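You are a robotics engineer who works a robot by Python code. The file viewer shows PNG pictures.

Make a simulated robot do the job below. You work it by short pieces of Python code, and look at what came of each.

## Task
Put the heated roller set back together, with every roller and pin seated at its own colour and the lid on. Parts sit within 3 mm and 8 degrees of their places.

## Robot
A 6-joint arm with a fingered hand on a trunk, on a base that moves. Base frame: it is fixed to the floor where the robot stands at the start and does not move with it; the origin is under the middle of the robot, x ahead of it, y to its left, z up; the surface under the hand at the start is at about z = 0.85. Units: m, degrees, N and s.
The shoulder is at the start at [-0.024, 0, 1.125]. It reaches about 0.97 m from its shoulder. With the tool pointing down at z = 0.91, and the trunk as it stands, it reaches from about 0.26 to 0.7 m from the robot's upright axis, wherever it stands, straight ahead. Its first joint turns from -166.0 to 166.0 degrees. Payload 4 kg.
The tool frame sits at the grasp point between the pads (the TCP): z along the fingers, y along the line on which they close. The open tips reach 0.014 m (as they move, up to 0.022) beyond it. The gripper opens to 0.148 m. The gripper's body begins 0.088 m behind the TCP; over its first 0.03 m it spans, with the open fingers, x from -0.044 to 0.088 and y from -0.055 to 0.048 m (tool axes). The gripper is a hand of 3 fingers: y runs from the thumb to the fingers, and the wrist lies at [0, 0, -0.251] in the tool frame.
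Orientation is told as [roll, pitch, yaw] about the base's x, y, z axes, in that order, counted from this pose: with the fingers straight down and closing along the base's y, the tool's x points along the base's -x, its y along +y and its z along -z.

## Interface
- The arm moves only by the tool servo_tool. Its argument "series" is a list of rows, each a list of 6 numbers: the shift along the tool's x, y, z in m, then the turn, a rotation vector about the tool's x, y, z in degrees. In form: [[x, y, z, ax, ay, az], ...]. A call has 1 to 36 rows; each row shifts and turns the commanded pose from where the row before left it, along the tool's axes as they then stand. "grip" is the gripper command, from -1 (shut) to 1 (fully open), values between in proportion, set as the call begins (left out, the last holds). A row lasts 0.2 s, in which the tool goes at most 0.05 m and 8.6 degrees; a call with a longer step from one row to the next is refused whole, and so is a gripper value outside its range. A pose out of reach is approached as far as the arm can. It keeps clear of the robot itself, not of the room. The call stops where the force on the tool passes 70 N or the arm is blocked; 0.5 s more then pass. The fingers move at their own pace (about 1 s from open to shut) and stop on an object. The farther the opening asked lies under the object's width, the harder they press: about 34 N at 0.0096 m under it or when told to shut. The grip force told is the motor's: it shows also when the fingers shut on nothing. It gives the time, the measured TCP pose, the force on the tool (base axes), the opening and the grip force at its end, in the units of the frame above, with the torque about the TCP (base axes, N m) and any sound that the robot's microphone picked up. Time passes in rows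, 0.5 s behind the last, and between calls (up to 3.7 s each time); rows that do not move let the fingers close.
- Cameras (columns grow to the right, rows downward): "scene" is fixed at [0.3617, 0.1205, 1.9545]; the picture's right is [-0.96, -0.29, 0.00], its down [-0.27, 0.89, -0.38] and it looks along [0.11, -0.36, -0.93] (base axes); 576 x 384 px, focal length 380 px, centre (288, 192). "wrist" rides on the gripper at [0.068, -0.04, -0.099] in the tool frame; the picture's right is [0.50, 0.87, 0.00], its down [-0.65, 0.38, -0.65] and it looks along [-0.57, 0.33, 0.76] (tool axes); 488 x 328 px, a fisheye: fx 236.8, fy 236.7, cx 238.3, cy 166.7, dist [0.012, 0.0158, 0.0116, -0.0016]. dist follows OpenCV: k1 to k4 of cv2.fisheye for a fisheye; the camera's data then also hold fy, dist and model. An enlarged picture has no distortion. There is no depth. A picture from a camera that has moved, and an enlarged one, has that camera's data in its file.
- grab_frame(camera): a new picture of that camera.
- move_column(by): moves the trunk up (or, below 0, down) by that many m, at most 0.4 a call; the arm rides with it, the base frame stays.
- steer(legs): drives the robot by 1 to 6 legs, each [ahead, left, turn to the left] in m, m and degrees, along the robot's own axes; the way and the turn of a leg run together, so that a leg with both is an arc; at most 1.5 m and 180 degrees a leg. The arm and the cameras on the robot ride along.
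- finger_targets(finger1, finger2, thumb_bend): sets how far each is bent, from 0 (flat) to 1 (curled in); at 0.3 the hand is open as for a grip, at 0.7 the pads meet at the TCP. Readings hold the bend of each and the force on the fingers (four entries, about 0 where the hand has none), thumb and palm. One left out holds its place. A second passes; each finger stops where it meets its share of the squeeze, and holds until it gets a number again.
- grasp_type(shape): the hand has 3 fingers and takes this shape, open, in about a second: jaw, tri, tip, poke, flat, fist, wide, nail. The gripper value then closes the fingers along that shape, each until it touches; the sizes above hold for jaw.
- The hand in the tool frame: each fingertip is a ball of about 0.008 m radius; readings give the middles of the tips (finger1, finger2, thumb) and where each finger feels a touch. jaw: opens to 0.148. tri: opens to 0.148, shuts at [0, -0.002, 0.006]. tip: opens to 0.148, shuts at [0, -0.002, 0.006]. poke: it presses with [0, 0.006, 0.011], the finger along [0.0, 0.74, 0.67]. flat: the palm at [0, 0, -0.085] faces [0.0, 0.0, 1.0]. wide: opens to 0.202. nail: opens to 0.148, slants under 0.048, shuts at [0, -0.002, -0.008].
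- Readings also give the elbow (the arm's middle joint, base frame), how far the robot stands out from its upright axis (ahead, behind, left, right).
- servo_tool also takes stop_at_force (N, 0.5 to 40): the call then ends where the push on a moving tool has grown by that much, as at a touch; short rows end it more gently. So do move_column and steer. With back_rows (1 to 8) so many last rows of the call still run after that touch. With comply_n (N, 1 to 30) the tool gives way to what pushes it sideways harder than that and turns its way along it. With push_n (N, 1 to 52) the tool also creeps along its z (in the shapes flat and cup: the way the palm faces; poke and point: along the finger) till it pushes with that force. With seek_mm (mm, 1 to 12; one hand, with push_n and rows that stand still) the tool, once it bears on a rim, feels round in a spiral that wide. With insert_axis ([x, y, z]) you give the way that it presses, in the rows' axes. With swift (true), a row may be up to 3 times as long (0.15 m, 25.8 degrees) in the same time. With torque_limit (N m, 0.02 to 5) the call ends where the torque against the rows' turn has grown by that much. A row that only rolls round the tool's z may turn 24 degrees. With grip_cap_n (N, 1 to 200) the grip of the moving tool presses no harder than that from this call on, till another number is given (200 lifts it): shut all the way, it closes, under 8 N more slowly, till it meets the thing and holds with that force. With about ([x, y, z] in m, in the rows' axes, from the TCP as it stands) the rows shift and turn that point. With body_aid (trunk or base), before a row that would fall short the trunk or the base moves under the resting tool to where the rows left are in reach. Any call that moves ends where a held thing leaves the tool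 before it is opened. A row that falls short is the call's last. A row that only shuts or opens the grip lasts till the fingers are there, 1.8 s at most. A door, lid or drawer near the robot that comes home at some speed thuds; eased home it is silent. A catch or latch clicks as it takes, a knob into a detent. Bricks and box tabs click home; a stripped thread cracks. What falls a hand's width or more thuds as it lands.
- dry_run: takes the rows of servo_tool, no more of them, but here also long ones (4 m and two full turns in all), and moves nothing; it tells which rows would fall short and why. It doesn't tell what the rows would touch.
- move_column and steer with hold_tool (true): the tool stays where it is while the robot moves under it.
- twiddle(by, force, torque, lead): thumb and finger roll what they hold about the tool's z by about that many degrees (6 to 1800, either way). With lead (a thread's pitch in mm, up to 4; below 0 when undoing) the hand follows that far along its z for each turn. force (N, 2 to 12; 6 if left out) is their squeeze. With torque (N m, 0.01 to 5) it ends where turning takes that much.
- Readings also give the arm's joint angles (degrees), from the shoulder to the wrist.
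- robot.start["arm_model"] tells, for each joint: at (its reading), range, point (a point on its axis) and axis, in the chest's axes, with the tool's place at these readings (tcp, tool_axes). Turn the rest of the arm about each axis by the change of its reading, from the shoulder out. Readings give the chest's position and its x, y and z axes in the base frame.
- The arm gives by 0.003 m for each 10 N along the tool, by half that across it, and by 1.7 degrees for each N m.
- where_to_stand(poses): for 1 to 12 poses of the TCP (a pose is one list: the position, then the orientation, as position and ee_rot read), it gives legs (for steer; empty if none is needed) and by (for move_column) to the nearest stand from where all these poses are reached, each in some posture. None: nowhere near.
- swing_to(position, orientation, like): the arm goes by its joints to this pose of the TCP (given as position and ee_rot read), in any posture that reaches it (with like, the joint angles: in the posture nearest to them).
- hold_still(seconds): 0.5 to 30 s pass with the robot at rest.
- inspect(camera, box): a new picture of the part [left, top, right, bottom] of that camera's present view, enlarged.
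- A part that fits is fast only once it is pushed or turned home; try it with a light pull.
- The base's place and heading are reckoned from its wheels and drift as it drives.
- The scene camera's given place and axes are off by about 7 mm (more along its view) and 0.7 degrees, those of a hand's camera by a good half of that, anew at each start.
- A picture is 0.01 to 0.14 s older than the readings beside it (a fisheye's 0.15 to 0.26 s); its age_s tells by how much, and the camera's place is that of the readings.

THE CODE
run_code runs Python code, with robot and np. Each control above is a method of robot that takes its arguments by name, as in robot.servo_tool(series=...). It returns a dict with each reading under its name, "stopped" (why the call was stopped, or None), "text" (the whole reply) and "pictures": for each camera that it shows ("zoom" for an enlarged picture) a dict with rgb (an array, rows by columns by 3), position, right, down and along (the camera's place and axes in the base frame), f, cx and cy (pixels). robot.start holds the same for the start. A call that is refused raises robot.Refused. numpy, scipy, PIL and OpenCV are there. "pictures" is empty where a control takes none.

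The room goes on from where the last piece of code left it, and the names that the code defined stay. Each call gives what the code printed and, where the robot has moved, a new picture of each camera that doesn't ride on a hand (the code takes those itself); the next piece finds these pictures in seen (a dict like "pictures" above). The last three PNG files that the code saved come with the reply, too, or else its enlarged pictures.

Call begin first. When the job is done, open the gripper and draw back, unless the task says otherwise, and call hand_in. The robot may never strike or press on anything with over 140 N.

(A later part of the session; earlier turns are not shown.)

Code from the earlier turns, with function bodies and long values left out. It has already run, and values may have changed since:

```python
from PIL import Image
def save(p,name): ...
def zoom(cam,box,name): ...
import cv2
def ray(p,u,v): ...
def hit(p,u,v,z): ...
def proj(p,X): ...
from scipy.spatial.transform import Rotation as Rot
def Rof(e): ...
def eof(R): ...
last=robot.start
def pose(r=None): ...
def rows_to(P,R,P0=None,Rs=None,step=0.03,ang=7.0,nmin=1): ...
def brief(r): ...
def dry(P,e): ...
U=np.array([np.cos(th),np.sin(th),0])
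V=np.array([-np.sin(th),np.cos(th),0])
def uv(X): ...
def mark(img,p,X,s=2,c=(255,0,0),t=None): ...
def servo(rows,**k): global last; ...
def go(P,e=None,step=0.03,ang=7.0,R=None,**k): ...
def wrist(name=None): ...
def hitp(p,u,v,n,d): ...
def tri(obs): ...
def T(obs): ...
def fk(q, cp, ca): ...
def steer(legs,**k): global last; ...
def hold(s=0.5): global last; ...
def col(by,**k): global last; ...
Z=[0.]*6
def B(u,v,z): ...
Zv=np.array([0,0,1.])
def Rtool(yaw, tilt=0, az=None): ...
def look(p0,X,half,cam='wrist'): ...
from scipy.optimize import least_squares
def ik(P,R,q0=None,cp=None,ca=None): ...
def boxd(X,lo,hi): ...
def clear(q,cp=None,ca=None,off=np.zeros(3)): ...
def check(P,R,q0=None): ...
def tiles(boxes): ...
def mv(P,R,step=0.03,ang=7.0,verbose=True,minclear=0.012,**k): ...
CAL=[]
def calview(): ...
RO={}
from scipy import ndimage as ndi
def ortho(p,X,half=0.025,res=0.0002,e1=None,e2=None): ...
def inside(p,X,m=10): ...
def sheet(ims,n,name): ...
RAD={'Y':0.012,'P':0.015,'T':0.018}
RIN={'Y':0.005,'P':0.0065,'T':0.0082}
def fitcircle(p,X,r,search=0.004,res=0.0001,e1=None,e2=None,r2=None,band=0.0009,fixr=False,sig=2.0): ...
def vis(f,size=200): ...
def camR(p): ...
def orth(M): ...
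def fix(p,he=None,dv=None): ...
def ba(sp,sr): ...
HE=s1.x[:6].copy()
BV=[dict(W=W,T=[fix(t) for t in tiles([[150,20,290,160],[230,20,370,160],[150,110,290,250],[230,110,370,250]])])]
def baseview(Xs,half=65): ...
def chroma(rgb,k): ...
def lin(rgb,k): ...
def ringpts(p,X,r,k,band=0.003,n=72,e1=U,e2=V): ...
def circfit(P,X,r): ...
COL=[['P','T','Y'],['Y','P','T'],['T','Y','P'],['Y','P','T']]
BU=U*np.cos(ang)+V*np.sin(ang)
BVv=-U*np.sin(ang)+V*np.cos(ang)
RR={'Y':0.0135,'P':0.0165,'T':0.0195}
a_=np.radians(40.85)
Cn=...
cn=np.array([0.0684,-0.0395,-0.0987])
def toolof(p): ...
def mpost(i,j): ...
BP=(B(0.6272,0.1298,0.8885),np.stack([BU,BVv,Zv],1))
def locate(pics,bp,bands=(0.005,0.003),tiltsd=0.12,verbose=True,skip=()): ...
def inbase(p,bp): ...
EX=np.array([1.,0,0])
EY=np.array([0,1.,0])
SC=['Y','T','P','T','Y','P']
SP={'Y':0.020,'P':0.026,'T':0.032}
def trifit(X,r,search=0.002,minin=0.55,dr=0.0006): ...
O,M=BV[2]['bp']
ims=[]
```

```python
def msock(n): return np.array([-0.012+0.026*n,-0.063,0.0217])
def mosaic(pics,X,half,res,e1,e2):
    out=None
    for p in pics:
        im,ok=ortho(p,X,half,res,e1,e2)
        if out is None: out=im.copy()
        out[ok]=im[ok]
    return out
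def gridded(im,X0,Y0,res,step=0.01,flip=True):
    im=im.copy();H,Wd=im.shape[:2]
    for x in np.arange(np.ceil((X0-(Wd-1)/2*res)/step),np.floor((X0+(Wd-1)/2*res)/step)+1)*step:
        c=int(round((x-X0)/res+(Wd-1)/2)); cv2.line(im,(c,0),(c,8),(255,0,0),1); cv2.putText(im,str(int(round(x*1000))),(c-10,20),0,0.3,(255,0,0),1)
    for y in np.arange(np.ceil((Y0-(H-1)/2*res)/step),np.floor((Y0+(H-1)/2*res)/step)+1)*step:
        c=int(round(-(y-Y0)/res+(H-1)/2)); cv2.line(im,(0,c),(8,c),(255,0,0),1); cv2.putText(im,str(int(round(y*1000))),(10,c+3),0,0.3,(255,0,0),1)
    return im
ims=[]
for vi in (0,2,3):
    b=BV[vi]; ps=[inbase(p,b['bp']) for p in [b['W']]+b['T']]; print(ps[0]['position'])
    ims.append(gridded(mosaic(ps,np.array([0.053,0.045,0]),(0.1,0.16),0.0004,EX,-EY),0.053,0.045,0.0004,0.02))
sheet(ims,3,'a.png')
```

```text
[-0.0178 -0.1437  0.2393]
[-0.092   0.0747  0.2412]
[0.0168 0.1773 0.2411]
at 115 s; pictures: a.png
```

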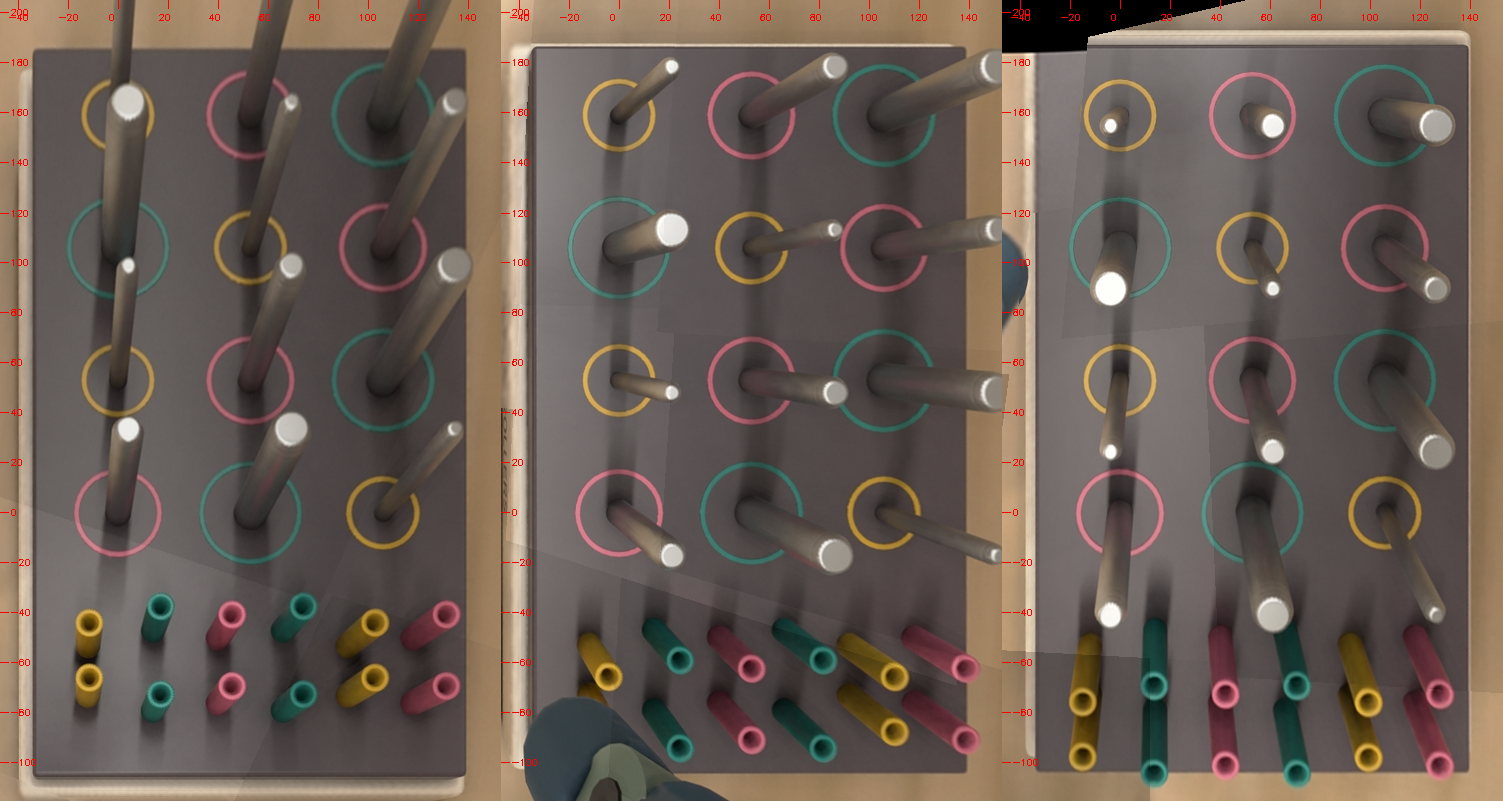

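```python
for c in CAL:
    c['Wf']=fix(c['W']); c['Tf']=[fix(t) for t in c['T']]
def mapview(ci,z,cu=0.58,cv=-0.31,half=(0.22,0.30),res=0.0006):
    c=CAL[ci]
    return gridded(mosaic([c['Wf']]+c['Tf'],B(cu,cv,z),half,res,U,-V),cu,cv,res,0.05)
sheet([mapview(1,0.945),mapview(2,0.945)],2,'a.png')
sheet([mapview(0,0.945),mapview(10,0.945)],2,'b.png')
# roller side view
ims=[]
for ci,ti,k in [(0,1,'P4'),(1,1,'Y1'),(2,3,'P4'),(5,1,'T1')]:
    p=CAL[ci]['Tf'][ti];X=RO[k]; d=X-p['position']; d[2]=0; d/=np.linalg.norm(d); e1=np.cross(d,Zv)
    im=ortho(p,X-[0,0,0.035]-d*RAD[k[0]],(0.022,0.055),0.00015,e1,-Zv)[0].copy()
    for t in range(0,90,5): cv2.line(im,(140,int(133+t/0.15)),(154,int(133+t/0.15)),(0,0,255),1); cv2.putText(im,str(t),(158,int(137+t/0.15)),0,0.35,(0,0,255),1)
    ims.append(im)
sheet(ims,4,'c.png')
for k in RO: print(k,uv(RO[k]))
```

```text
Y1 [ 0.6376 -0.2625  0.9263]
P1 [ 0.6672 -0.3351  0.9263]
P2 [ 0.6665 -0.4107  0.9263]
P3 [ 0.7393 -0.3679  0.9263]
P4 [ 0.732  -0.219   0.9263]
T1 [ 0.6561 -0.1566  0.9263]
T2 [ 0.6854 -0.0882  0.9263]
Y2 [ 0.4946 -0.4328  0.9263]
T3 [ 0.5022 -0.4853  0.9263]
T4 [ 0.6159 -0.5075  0.9263]
Y3 [ 0.7079 -0.4907  0.9263]
Y4 [ 0.7373 -0.5406  0.9209]
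at 115 s; pictures: a.png, b.png, c.png
```

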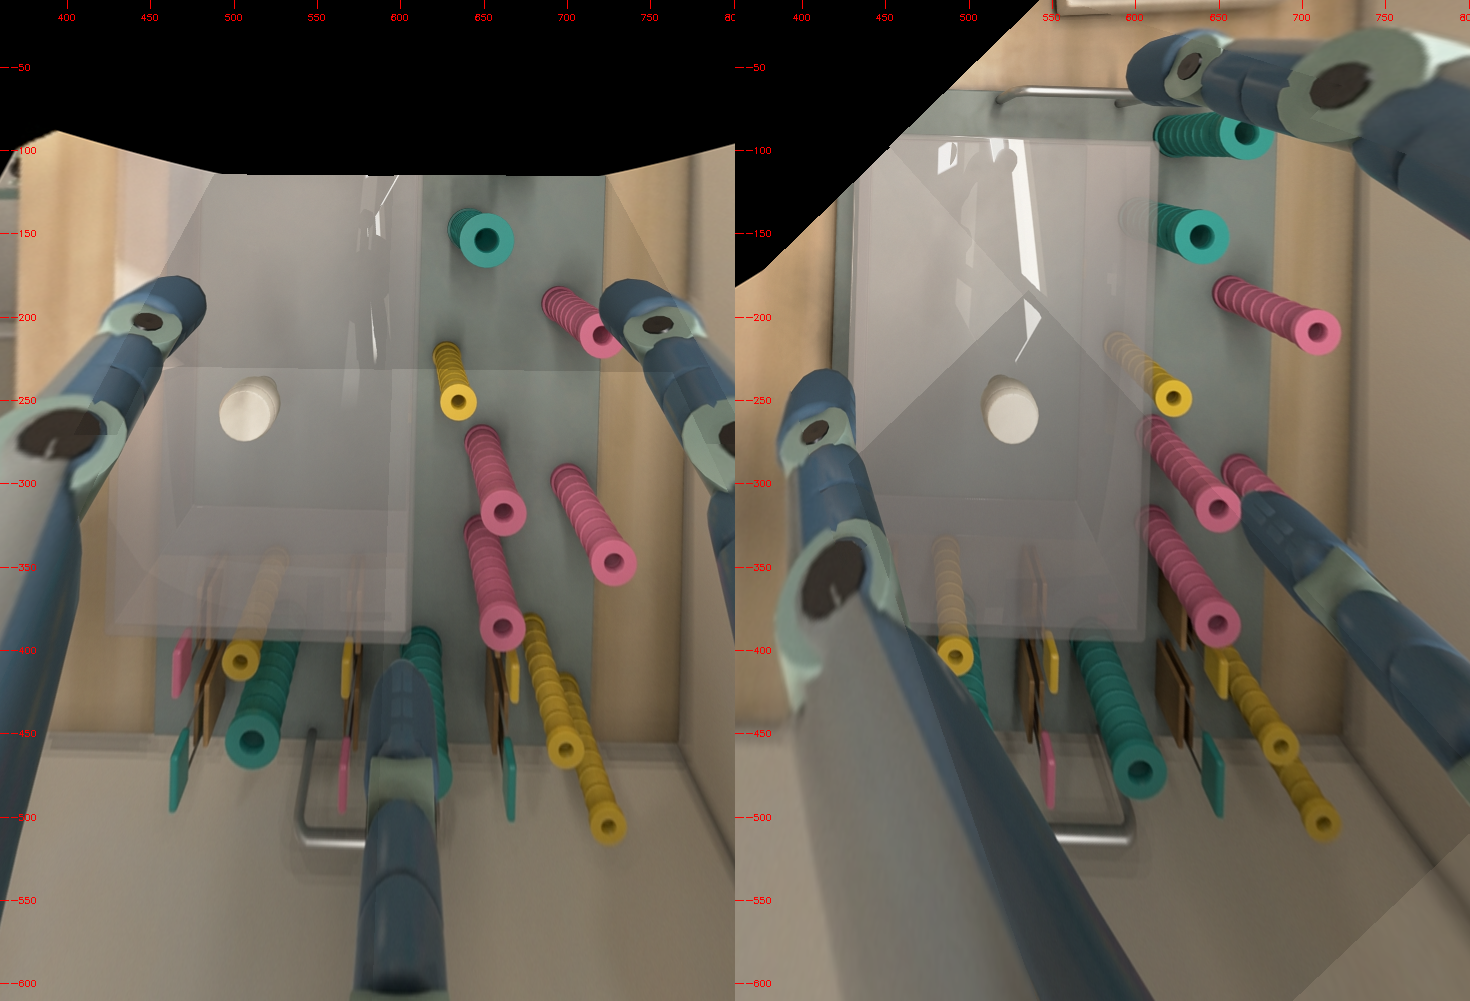

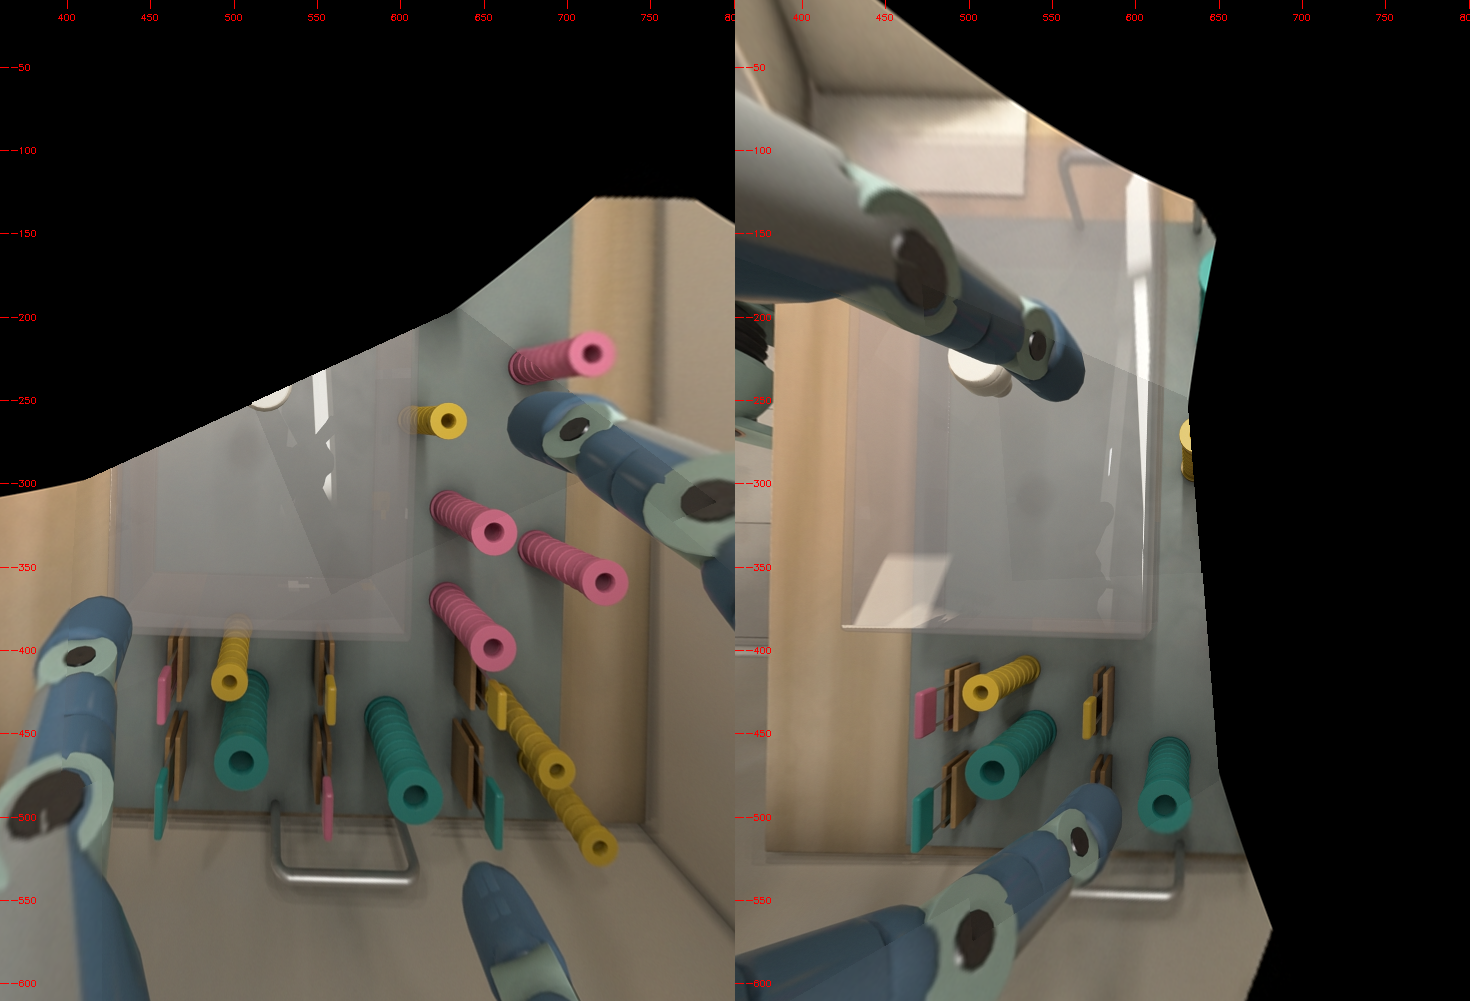

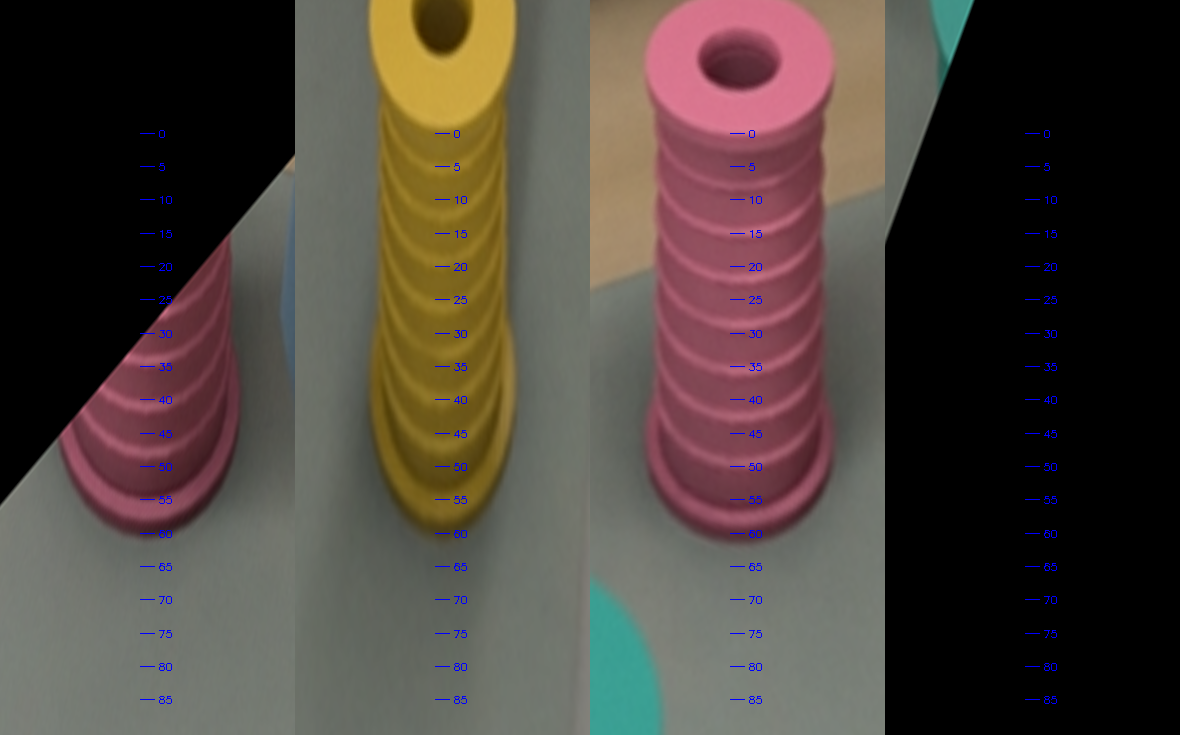

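```python
mv(B(0.60,-0.05,1.05),Rtool(-100))
ims=[];SH={}
def shape(s):
    global last
    last=robot.grasp_type(shape=s); return last
for s in ('tip','nail','tri','jaw'):
    shape(s)
    for g in (-0.5,-0.85):
        r=servo([Z]*6,grip=g); W=fix(wrist()); SH[s,g]=(W,r); ims.append(W['rgb']); print(s,g,r['finger_gap'],r['fingertips'])
sheet(ims,2,'a.png')
def intool(p):
    return inbase(p,toolof(p))
Wt=intool(SH['jaw',-0.5][0])
for nm,px in dict(k1=(106.5,152.5),k2=(174,132.5)).items():
    print(nm,[hitp(Wt,*px,EX,d) for d in (0.007,0.010)])
print(proj(Wt,np.array(SH['jaw',-0.5][1]['fingertips'])))
```

```text
tip -0.5 0.038 [[0.0224, 0.0128, 0.0057], [-0.0231, 0.0124, 0.0046], [-0.0006, -0.0264, 0.0059]]
tip -0.85 0.0095 [[0.0116, 0.006, 0.0064], [-0.0114, 0.0077, 0.0058], [0.0, -0.0123, 0.0055]]
nail -0.5 0.0366 [[0.0229, 0.0124, -0.0078], [-0.0234, 0.0129, -0.0079], [0.0002, -0.0269, -0.0076]]
nail -0.85 0.0113 [[0.0109, 0.0068, -0.0079], [-0.011, 0.0063, -0.0076], [0.0002, -0.0136, -0.0076]]
tri -0.5 0.0364 [[0.0229, 0.0126, 0.0055], [-0.0228, 0.0135, 0.0054], [0.0, -0.0263, 0.0061]]
tri -0.85 0.0107 [[0.0112, 0.007, 0.0053], [-0.0127, 0.0063, 0.0058], [0.0004, -0.0132, 0.0066]]
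jaw -0.5 0.0369 [[0.0224, 0.0132, 0.0054], [-0.0226, 0.0139, 0.0064], [-0.0004, -0.0256, 0.0064]]
jaw -0.85 0.0117 [[0.0124, 0.0073, 0.0064], [-0.0122, 0.0063, 0.0063], [0.0002, -0.0136, 0.0065]]
k1 [array([ 0.007 , -0.0559, -0.041 ]), array([ 0.01  , -0.0551, -0.0439])]
k2 [array([ 0.007 , -0.0357, -0.0142]), array([ 0.01  , -0.0359, -0.0184])]
[[279.8644 129.3433]
 [238.5815 181.8157]
 [194.8506 129.488 ]]
at 143 s; pictures: scene, a.png
```

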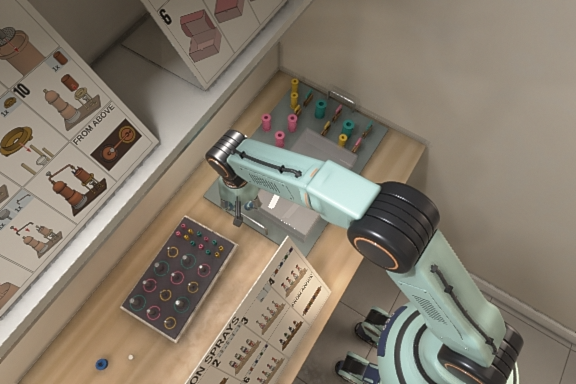

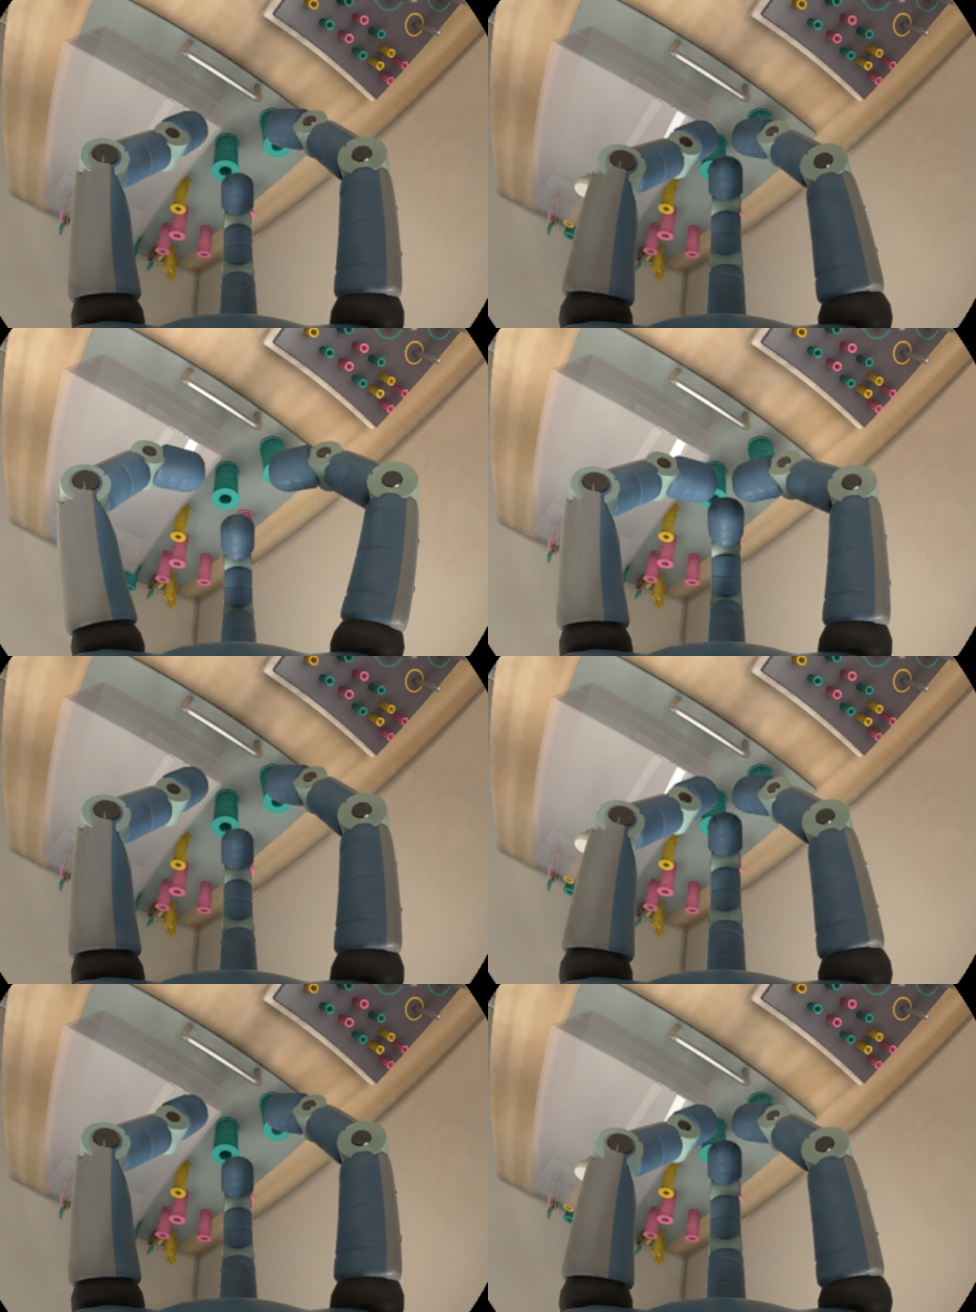

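```python
servo([Z]*3,grip=1)
c=CAL[0]; 
ims=[CAL[0]['T'][2]['rgb'],CAL[0]['T'][3]['rgb'],CAL[10]['T'][1]['rgb'],CAL[10]['T'][3]['rgb'],CAL[8]['T'][0]['rgb'],CAL[8]['T'][3]['rgb']]
sheet(ims,2,'a.png')
Wf=[c['Wf'] for c in CAL]
print('corner',T([(Wf[0],(301,227)),(Wf[1],(337,235)),(Wf[2],(207,262)),(Wf[6],(43,113)),(Wf[7],(257,225)),(Wf[8],(273,174))]))
sheet([mapview(0,0.86,cu=0.6,cv=-0.42,half=(0.28,0.2),res=0.0006),mapview(10,0.86,cu=0.5,cv=-0.42,half=(0.28,0.2),res=0.0006)],1,'b.png')
```

```text
corner (array([ 0.8635, -0.6395,  0.8266]), [array([-2.5,  1.1]), array([ 0.3, -2.1]), array([ 1.6, -0.5]), array([2.8, 0.7]), array([-0.9,  3.1]), array([-0.1,  0.8])])
at 145 s; pictures: scene, a.png, b.png
```

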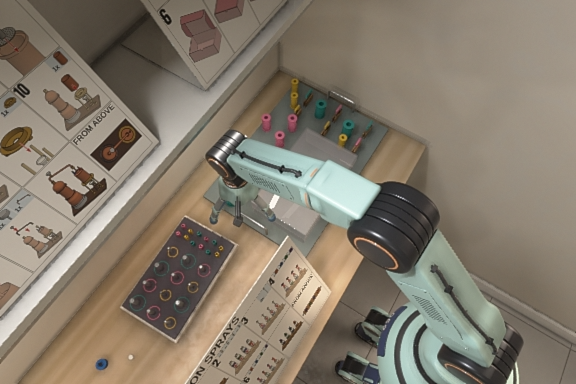

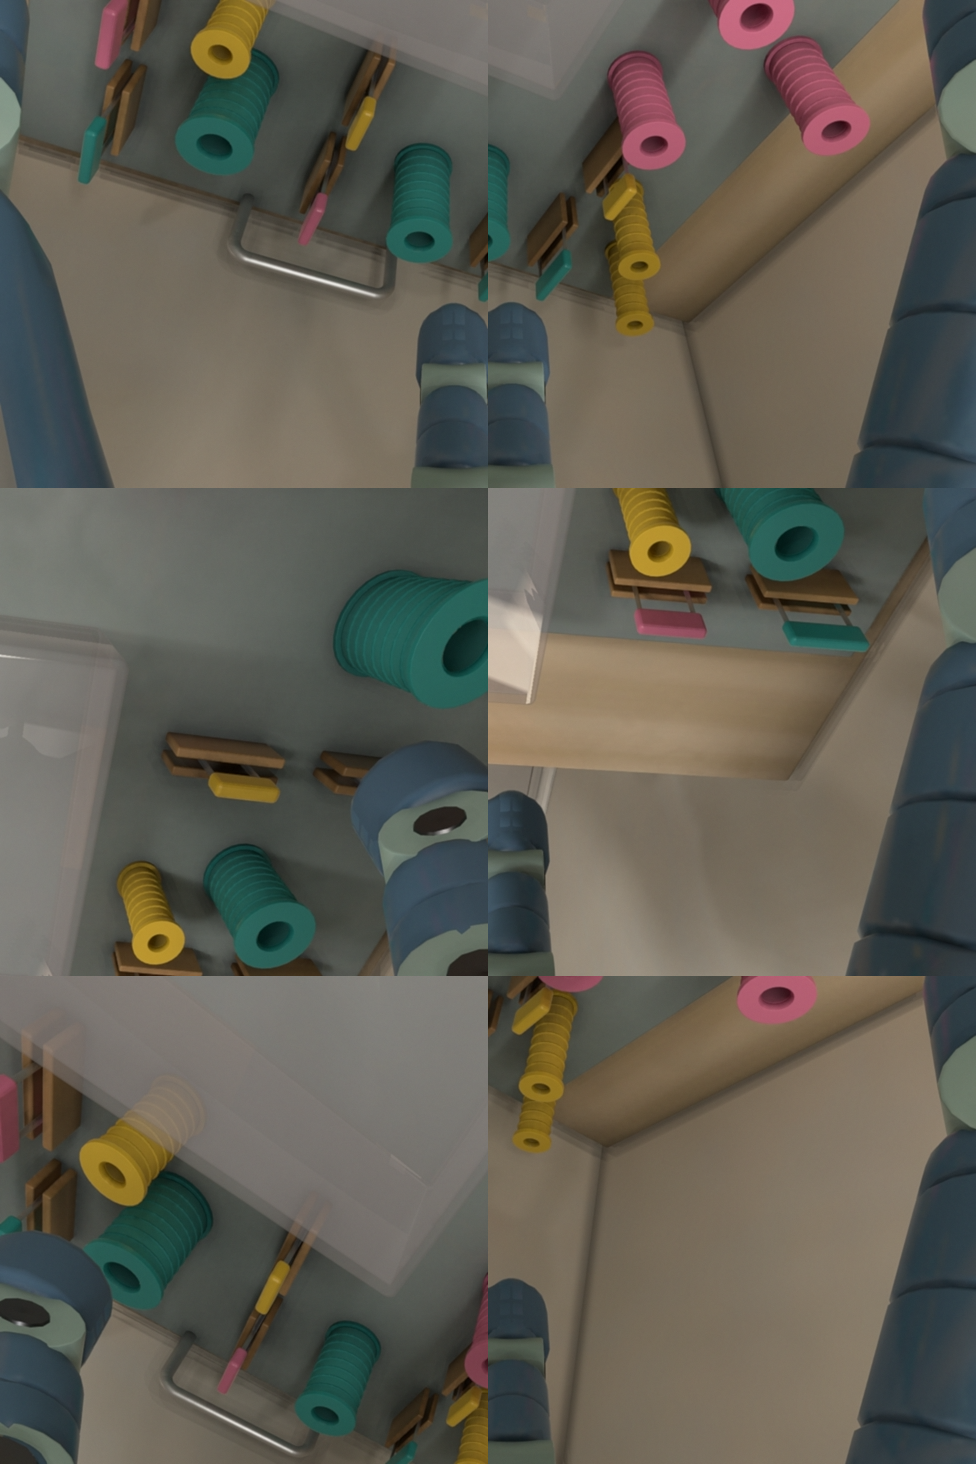

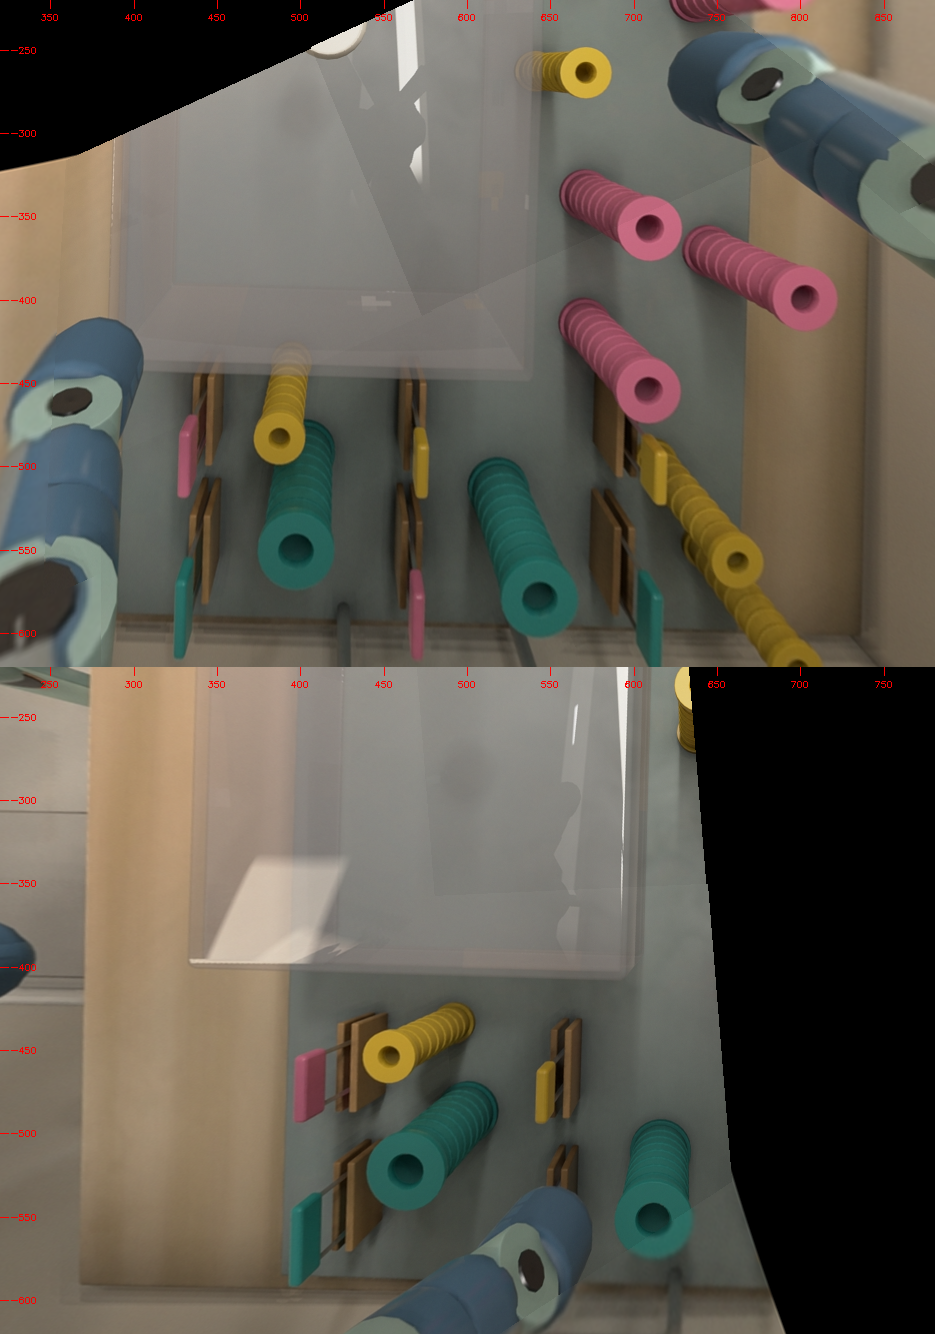

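```python
VW=-0.592; UW=0.84
RO['Y4']=B(0.734,-0.537,0.9263)
PINS={'p1':('P',0.447,-0.449),'t1':('T',0.446,-0.526),'y1':('Y',0.564,-0.451),'p2':('P',0.563,-0.528),'y2':('Y',0.681,-0.453),'t2':('T',0.680,-0.530)}
ONTRAY=set(RO); SEATED={}; PINON=set(PINS); PINSEAT={}
LID=dict(c=np.array([0.518,-0.242]),a=np.radians(-1.2))
BPm=(B(0.6273,0.1294,0.8875),Rot.from_euler('z',-12.07,degrees=True).as_matrix())
UVm=np.stack([U,V,Zv],1)
def cyld(X,c,r,z0,z1):
    dr=np.hypot(X[:,0]-c[0],X[:,1]-c[1])-r; dz=np.maximum(z0-X[:,2],X[:,2]-z1)
    return np.where((dr<0)&(dz<0),np.maximum(dr,dz),np.hypot(np.maximum(dr,0),np.maximum(dz,0)))
def obst(Xb,rad,skip=()):
    X=Xb@UVm; d={}
    for k in ONTRAY:
        if k not in skip: d[k]=cyld(X,uv(RO[k]),RAD[k[0]],0.86,0.9263)
    for k in PINON:
        if k not in skip:
            _,u,v=PINS[k]; d[k]=np.minimum(boxd(X,[u-.004,v-.021,.86],[u+.004,v+.021,.925]),boxd(X,[u-.008,v-.026,.86],[u+.008,v+.026,.893]))
    if LID and 'lid' not in skip:
        c,s=np.cos(LID['a']),np.sin(LID['a']); Y=X.copy(); dd=X[:,:2]-LID['c']; Y[:,0]=dd@[c,s];Y[:,1]=dd@[-s,c]
        d['lid']=np.minimum(boxd(Y,[-.093,-.151,.86],[.093,.151,.947]),cyld(Y,[0,0],.016,.9,.972))
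    d['wall']=X[:,1]-(-0.590-0.018*(X[:,0]-0.27)); d['back']=UW-X[:,0]
    d['handle']=np.minimum(boxd(X,[.515,-.592,.86],[.635,-.578,.912]),boxd(X,[.52,-.062,.86],[.645,-.045,.912]))
    d['tray']=X[:,2]-0.866
    Y=(Xb-BPm[0])@BPm[1]
    d['deck']=boxd(Y,[-.04,-.11,-.03],[.146,.192,0])
    for i in range(4):
        for j in range(3):
            if (i,j) in skip: continue
            d[i,j]=cyld(Y,mpost(i,j),RAD[COL[i][j]],0,.06) if (i,j) in SEATED else cyld(Y,mpost(i,j),.007,0,.045)
    for n in range(6):
        if ('s',n) in skip: continue
        m=msock(n); d['s',n]=boxd(Y,[m[0]-.005,m[1]-.022,0],[m[0]+.005,m[1]+.022,.06 if n in PINSEAT else .022])
    d={k:float((v-rad).min()) for k,v in d.items()}
    k=min(d,key=d.get); return d[k],k
FD=[np.array([np.cos(a),np.sin(a),0]) for a in np.radians([30,150,-90])]
def handpts(rho):
    k1=np.interp(rho,[0.008,0.0135,0.026,0.045,0.082],[0.043,0.047,0.056,0.064,0.068]); k2=rho+np.interp(rho,[0.008,0.026,0.082],[0.011,0.010,-0.004])
    ch=[(rho,.006,.0088),(k2,-.017,.0098),(k1,-.043,.0115),(.042,-.095,.012)]
    P=[];r=[]
    for d in FD:
        for a,b in zip(ch[:-1],ch[1:]):
            for t in np.linspace(0,1,6):
                x=np.array(a)*(1-t)+np.array(b)*t; P.append(d*x[0]+[0,0,x[1]]); r.append(x[2])
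    for z in (-.125,-.16,-.2): P.append([0,0,z]); r.append(.056)
    P.append([0,0,-.251]); r.append(.066)
    P.append([0.068,-0.04,-0.108]); r.append(.022)
    return np.array(P),np.array(r)
def handclear(P,R,rho,skip=()):
    H,r=handpts(rho); return obst(P+H@R.T,r,skip)
def RT(yaw,tilt=0,az=0):
    # yaw and lean azimuth both counted in the counter's frame
    return Rtool(yaw-14.6,tilt,az-14.6)
def tcp_for(top,R,depth): return top-Zv*depth-R[:,2]*0.006
for k in ['T1','T2','P4','Y1']:
    for tilt in (0,10):
        row=[]
        for yaw in range(-150,60,15):
            R=RT(yaw,tilt); c,w=handclear(tcp_for(RO[k],R,0.012),R,RAD[k[0]]+0.013,skip=(k,)); row.append(f'{yaw}:{c*1000:.0f}')
        print(k,tilt,' '.join(row))
```

```text
T1 0 -150:7 -135:-2 -120:-8 -105:-10 -90:-10 -75:-10 -60:-7 -45:-1 -30:7 -15:-2 0:-8 15:-10 30:-10 45:-10
T1 10 -150:-1 -135:-10 -120:-11 -105:-11 -90:-11 -75:-11 -60:-11 -45:-9 -30:-1 -15:-10 0:-11 15:-11 30:-11 45:-11
T2 0 -150:10 -135:10 -120:8 -105:12 -90:10 -75:11 -60:15 -45:15 -30:10 -15:10 0:8 15:12 30:10 45:11
T2 10 -150:8 -135:7 -120:5 -105:10 -90:-2 -75:-2 -60:4 -45:13 -30:8 -15:7 0:5 15:10 30:-2 45:-2
P4 0 -150:35 -135:30 -120:31 -105:37 -90:40 -75:40 -60:40 -45:40 -30:35 -15:30 0:31 15:37 30:40 45:40
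P4 10 -150:27 -135:22 -120:23 -105:29 -90:35 -75:29 -60:28 -45:34 -30:27 -15:22 0:23 15:29 30:35 45:29
Y1 0 -150:-6 -135:-10 -120:-10 -105:-10 -90:-10 -75:-10 -60:-10 -45:-10 -30:-6 -15:-10 0:-10 15:-10 30:-10 45:-10
Y1 10 -150:-10 -135:-11 -120:-11 -105:-11 -90:-11 -75:-11 -60:-11 -45:-11 -30:-10 -15:-11 0:-11 15:-11 30:-11 45:-11
at 145 s; pictures: none, as the robot has not moved
```

```python
def gfor(rho): return float(np.clip((2*rho-0.016)/0.074-1,-1,1))
CUR=None
def rel(P,R=None,step=0.02,ang=6.0,nmin=1,tail=0,**k):
    global CUR
    R=CUR[1] if R is None else R
    rows=rows_to(P,R,CUR[0],CUR[1],step=step,ang=ang,nmin=nmin)+[Z]*tail
    r=servo(rows,**k)
    if r['stopped']: print('STOPPED',r['stopped']); CUR=pose()
    else: CUR=(np.array(P,float),R)
    return r
def campic():
    return fix(wrist())
def zoomat(W,X,half): return fix(look(W['raw'],X,half))
def seetop(k,X=None,search=0.008,W=None):
    global CUR
    W=W or campic(); X=RO[k] if X is None else X; R_=RAD[k[0]]
    half=int((R_+search+0.006)/np.linalg.norm(X-W['position'])*237)
    p=zoomat(W,X,max(half,28)); f=fitcircle(p,X,R_,search=search,r2=RIN[k[0]])
    CUR=toolof(p)
    s=(R_+0.00004)/f['r']; Cs=p['position']+(f['C']-p['position'])*s
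    C=(f['C']+Cs)/2
    print('seetop',k,'off',((f['C']-X)@UVm*1000).round(1),'r',round(f['r']*1000,2),'inl',round(f['inl'],2),'dz by size',round((Cs-X)[2]*1000,1))
    return C,f,p
k='T2'; Rg=RT(-45,10); Pg=tcp_for(RO[k],Rg,0.012)
servo([Z],grip=gfor(RAD[k[0]]+0.015))
mv(Pg+[0,0,0.10],Rg); mv(Pg+[0,0,0.045],Rg); hold()
C,f,p=seetop(k); save(p,'a.png'); Image.fromarray(vis(f,400)).save('b.png'); wrist('c.png'); print(brief(last),CUR[0],eof(CUR[1]))
```

```text
seetop T2 off [0.6 0.6 0. ] r 17.85 inl 0.9 dz by size -1.3
{'stopped': None, 'position': [0.6391, -0.2587, 0.9626], 'ee_rot': [7.3, -7.2, -60.2], 'wrist_force': [0.5, 0.1, 1.3], 'finger_gap': 0.0505, 'grip_force': 0.0, 'joint angles': [8.0, 49.4, 0.0, 68.5, 2.6, 48.1, -54.5]} [ 0.6395 -0.2593  0.9639] [  7.2281  -7.1936 -60.1761]
at 150 s; pictures: scene, a.png, b.png, c.png
```

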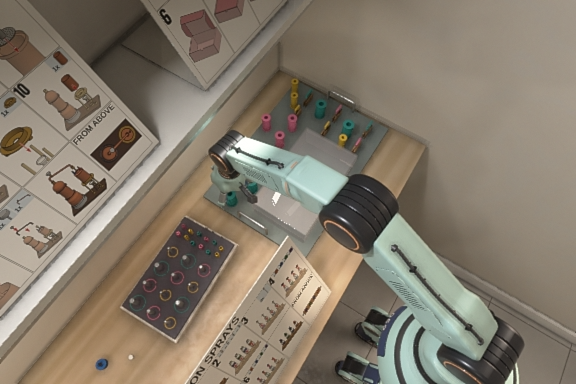

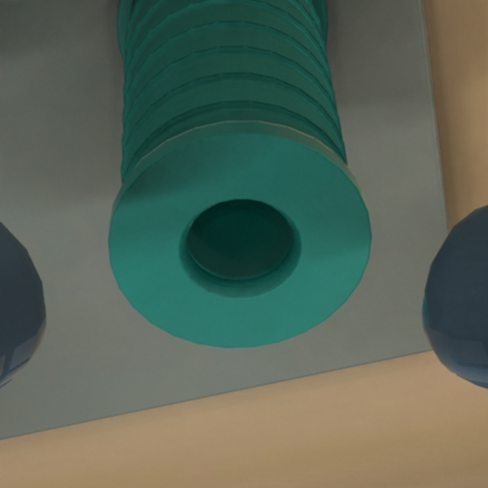

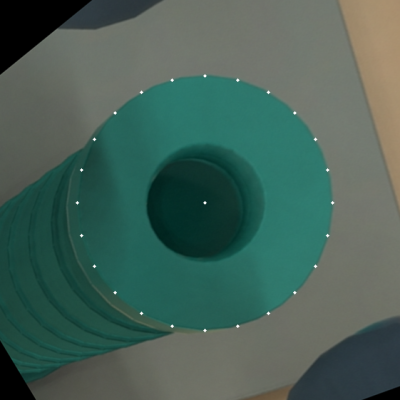

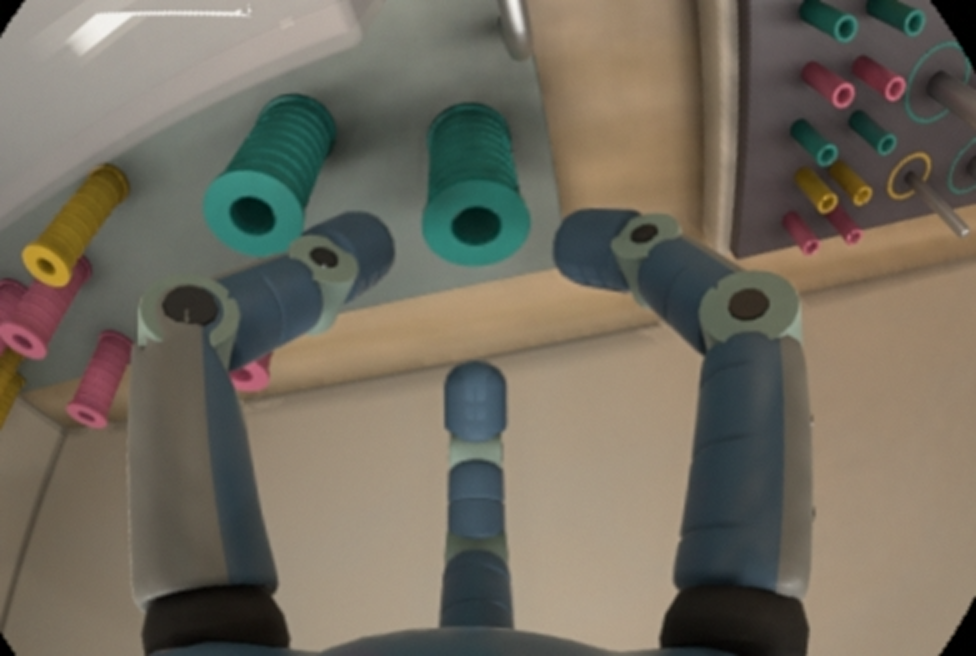

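```python
Pg=tcp_for(C,Rg,0.013)
rel(Pg+[0,0,0.025],Rg,step=0.012); r=rel(Pg,Rg,step=0.005,stop_at_force=4); print(brief(r)); hold()
C2,f,p=seetop(k,C,search=0.003); save(p,'a.png')
print('top in tool',(C2-CUR[0])@CUR[1]*1000,'wanted',(C-Pg)@Rg*1000)
r=servo([Z]*2,grip=-1,grip_cap_n=10); r=servo([Z]*3); print(r['text'])
wrist('b.png')
```

```text
{'stopped': None, 'position': [0.6429, -0.2547, 0.9194], 'ee_rot': [7.2, -6.7, -59.9], 'wrist_force': [-0.5, 0.4, 0.4], 'finger_gap': 0.0505, 'grip_force': 0.1, 'joint angles': [7.6, 53.4, 0.0, 68.2, 3.0, 44.6, -54.8]}
seetop T2 off [ 0.2 -0.1  0. ] r 18.03 inl 0.96 dz by size -0.1
top in tool [-3.9261 -0.9523 -5.24  ] wanted [-1.5962  1.5962 -6.8025]
time_s: 155.4
position: [0.6428, -0.2547, 0.9194]
ee_rot: [7.2, -6.7, -59.9]
wrist_force: [-0.7, -0.1, -1.0]
mean force: [-0.05, 0.03, 0.13]
torque: [-0.01, 0.0, -0.02]
finger_gap: 0.0277
grip_force: 9.2
shape: jaw
bend: [0.63, 0.63, 0.64]
finger forces: [6.7, 6.4, 0.0, 0.0, 7.2, 0.0]
fingertips: [[0.0188, 0.0104, 0.0044], [-0.0185, 0.0114, 0.0052], [-0.0005, -0.0187, 0.0043]]
touch: [[0.0144, 0.0087, 0.0052], [-0.0137, 0.0096, 0.0038], [-0.0001, -0.0124, 0.0066]]
joint angles: [7.6, 53.4, 0.0, 68.2, 3.0, 44.6, -54.8]
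elbow: [0.3178, -0.126, 1.3386]
joints allow a turn about the tool's z of: [220.0, -110.0]
trunk travel left (down, up): [-0.315, 0.002]
robot x, y, heading: [0.012, -0.0026, -14.4]
stands out: [0.728, 0.26, 0.36, 0.26]
chest position: [-0.0208, 0.0057, 1.1696]
chest axes: [[0.9646, -0.2538, -0.071], [0.2545, 0.9671, 0.0], [0.0686, -0.0181, 0.9975]]
stops so far: 1
at 155 s; pictures: scene, a.png, b.png
```

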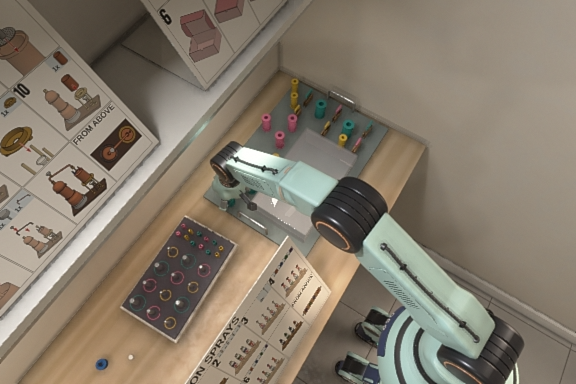

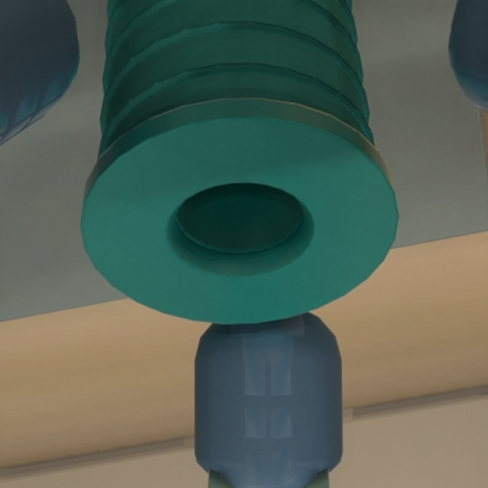

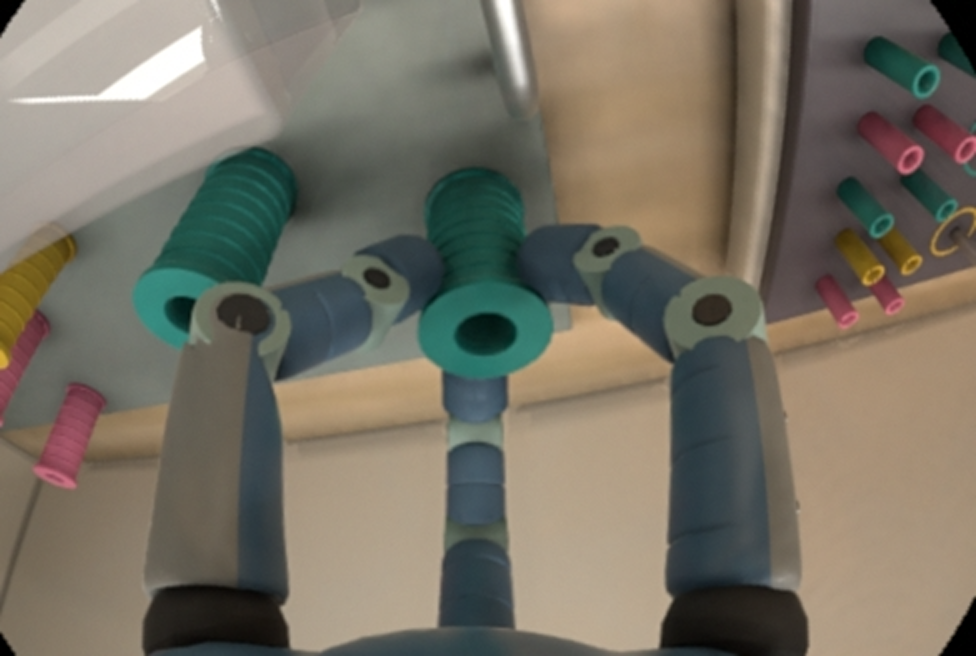

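```python
def basis(a):
    e1=np.cross([0,1.,0],a); e1/=np.linalg.norm(e1); return e1,np.cross(a,e1)
def edgesearch(F,q,n,rng,sign=0):
    d=np.arange(-rng,rng+1e-9,0.5)
    xs=q[:,0,None]+n[:,0,None]*d; ys=q[:,1,None]+n[:,1,None]*d
    pr=np.stack([ndi.map_coordinates(F[...,c],[ys,xs],order=1,mode='nearest') for c in range(F.shape[2])],-1)
    g=ndi.gaussian_filter1d(pr,2.0,axis=1,order=1,mode='nearest')
    g=np.linalg.norm(g,axis=-1) if sign==0 else sign*g[...,0]
    j=np.clip(g.argmax(1),1,len(d)-2); i=np.arange(len(q)); a,b,c=g[i,j-1],g[i,j],g[i,j+1]
    off=d[j]+0.5*np.clip(0.5*(a-c)/np.minimum(a-2*b+c,-1e-9),-1,1)
    H,Wd=F.shape[:2]
    ok=(j>1)&(j<len(d)-2)&(q[:,0]>2)&(q[:,0]<Wd-3)&(q[:,1]>2)&(q[:,1]<H-3)
    return q+n*off[:,None],b,ok
def circ2d(p,C,a,r,A,ref):
    e1=ref-a*(ref@a); e1/=np.linalg.norm(e1); e2=np.cross(a,e1)
    f=lambda A: proj(p,C+r*(np.cos(A)[:,None]*e1+np.sin(A)[:,None]*e2))
    q=f(A); t=f(A+1e-3)-q; n=np.stack([t[:,1],-t[:,0]],1); n/=np.linalg.norm(n,axis=1)[:,None]
    n*=np.sign(((q-proj(p,C))*n).sum(1))[:,None]
    return q,n
def fitroller(p,k,top,ax,search=0.005):
    # p in tool frame; ax points from top to bottom
    R_=RAD[k]-0.00006; e1,e2=basis(ax)
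    f=fitcircle(p,top,RAD[k],search=search,e1=e1,e2=e2,r2=RIN[k]); top=f['C']
    Fg=np.sqrt(p['rgb'].astype(np.float32)+4); Fc=np.clip(chroma(cv2.GaussianBlur(p['rgb'],(0,0),0.7),k),0,{'Y':0.55,'P':0.45,'T':0.55}[k])[...,None]
    Fl=lin(p['rgb'],k)[...,None]
    At=np.radians(np.arange(0,360,4.)); Ab=np.radians(np.arange(-72,72.1,3.)); ref=p['position']-top
    best=None
    for dx in np.arange(-.009,.0091,.0005):
        for dy in np.arange(-.009,.0091,.0005):
            a=ax*0.06+e1*dx+e2*dy; a/=np.linalg.norm(a); q,n=circ2d(p,top+a*0.06,a,R_,Ab,ref)
            sm=lambda q: ndi.map_coordinates(Fc[...,0],[q[:,1],q[:,0]],order=1,mode='nearest')
            s=np.mean(sm(q-2.5*n)-sm(q+2.5*n))
            if best is None or s>best[0]: best=(s,a)
    ax=best[1]
    for rng in (7,4,3):
        q,n=circ2d(p,top,ax,R_,At,ref); et,gt,okt=edgesearch(Fg,q,n,rng); okt&=gt>0.2*np.percentile(gt,70); nt=n
        q,n=circ2d(p,top+ax*.06,ax,R_,Ab,ref); eb,gb,okb=edgesearch(Fc,q,n,rng,-1); okb&=gb>0.3*np.percentile(gb,70); nb=n
        e1,e2=basis(ax)
        def pm(x):
            a=ax+e1*x[3]+e2*x[4]; return top+x[:3],a/np.linalg.norm(a)
        def res(x):
            t,a=pm(x)
            return np.r_[((circ2d(p,t,a,R_,At,ref)[0]-et)*nt).sum(1)[okt],((circ2d(p,t+a*.06,a,R_,Ab,ref)[0]-eb)*nb).sum(1)[okb]]
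        so=least_squares(res,np.zeros(5),loss='cauchy',f_scale=0.6,x_scale=[.001]*3+[.01]*2); top,ax=pm(so.x)
    e=np.abs(so.fun); nt_=okt.sum(); info=(int((e[:nt_]<1).sum()),int((e[nt_:]<1).sum()))
    im=p['rgb'].copy()
    for q in np.r_[circ2d(p,top,ax,R_,At[::2],ref)[0],circ2d(p,top+ax*.06,ax,R_,Ab[::2],ref)[0]]: cv2.circle(im,(int(round(q[0])),int(round(q[1]))),1,(255,255,255),-1)
    return top,ax,info,im
def inhand(k,top,ax,search=0.005):
    W=campic(); Wt=intool(W)
    qs=proj(Wt,np.array([top+ax*t+d*(RAD[k]+0.007) for t in (0,.06) for d in (EX,-EX,EY,-EY)]))
    lo,hi=qs.min(0),qs.max(0); c=(lo+hi)/2; h=(hi-lo).max()/2+3
    p=fix(robot.inspect(camera='wrist',box=[int(c[0]-h),int(max(0,c[1]-h)),int(c[0]+h),int(c[1]+h)])['pictures']['zoom'])
    t,a,info,im=fitroller(intool(p),k,top,ax,search)
    print('inhand top',(t*1000).round(1),'bottom',((t+a*.06)*1000).round(1),'axis change deg',np.degrees(np.arccos(np.clip(a@ax,-1,1))).round(1),'inliers',info)
    return t,a,im,p
top0=(C-Pg)@Rg; ax0=-Zv@Rg
t1,a1,im1,p=inhand('T',top0,ax0)
CUR=pose(); rel(CUR[0]+[0,0,0.012],step=0.004); rel(CUR[0]+[0,0,0.075],step=0.015); hold(); print(brief(last))
t2,a2,im2,p=inhand('T',t1,a1); print(top0,ax0,a2)
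sheet([im1,im2],2,'a.png')
```

```text
inhand top [-1.2  4.2 -6.9] bottom [ 2.6 -1.4 52.8] axis change deg 3.8 inliers (75, 36)
{'stopped': None, 'position': [0.6424, -0.2542, 1.0062], 'ee_rot': [7.2, -6.7, -59.9], 'wrist_force': [0.8, -0.2, -0.8], 'finger_gap': 0.0268, 'grip_force': 10.1, 'joint angles': [7.7, 46.6, 0.0, 66.2, 2.7, 53.4, -54.4]}
inhand top [-1.4  4.3 -6.5] bottom [ 1.4 -0.3 53.3] axis change deg 1.4 inliers (89, 27)
[-0.0016  0.0016 -0.0068] [ 0.1228 -0.1228  0.9848] [ 0.0473 -0.077   0.9959]
at 159 s; pictures: scene, a.png
```

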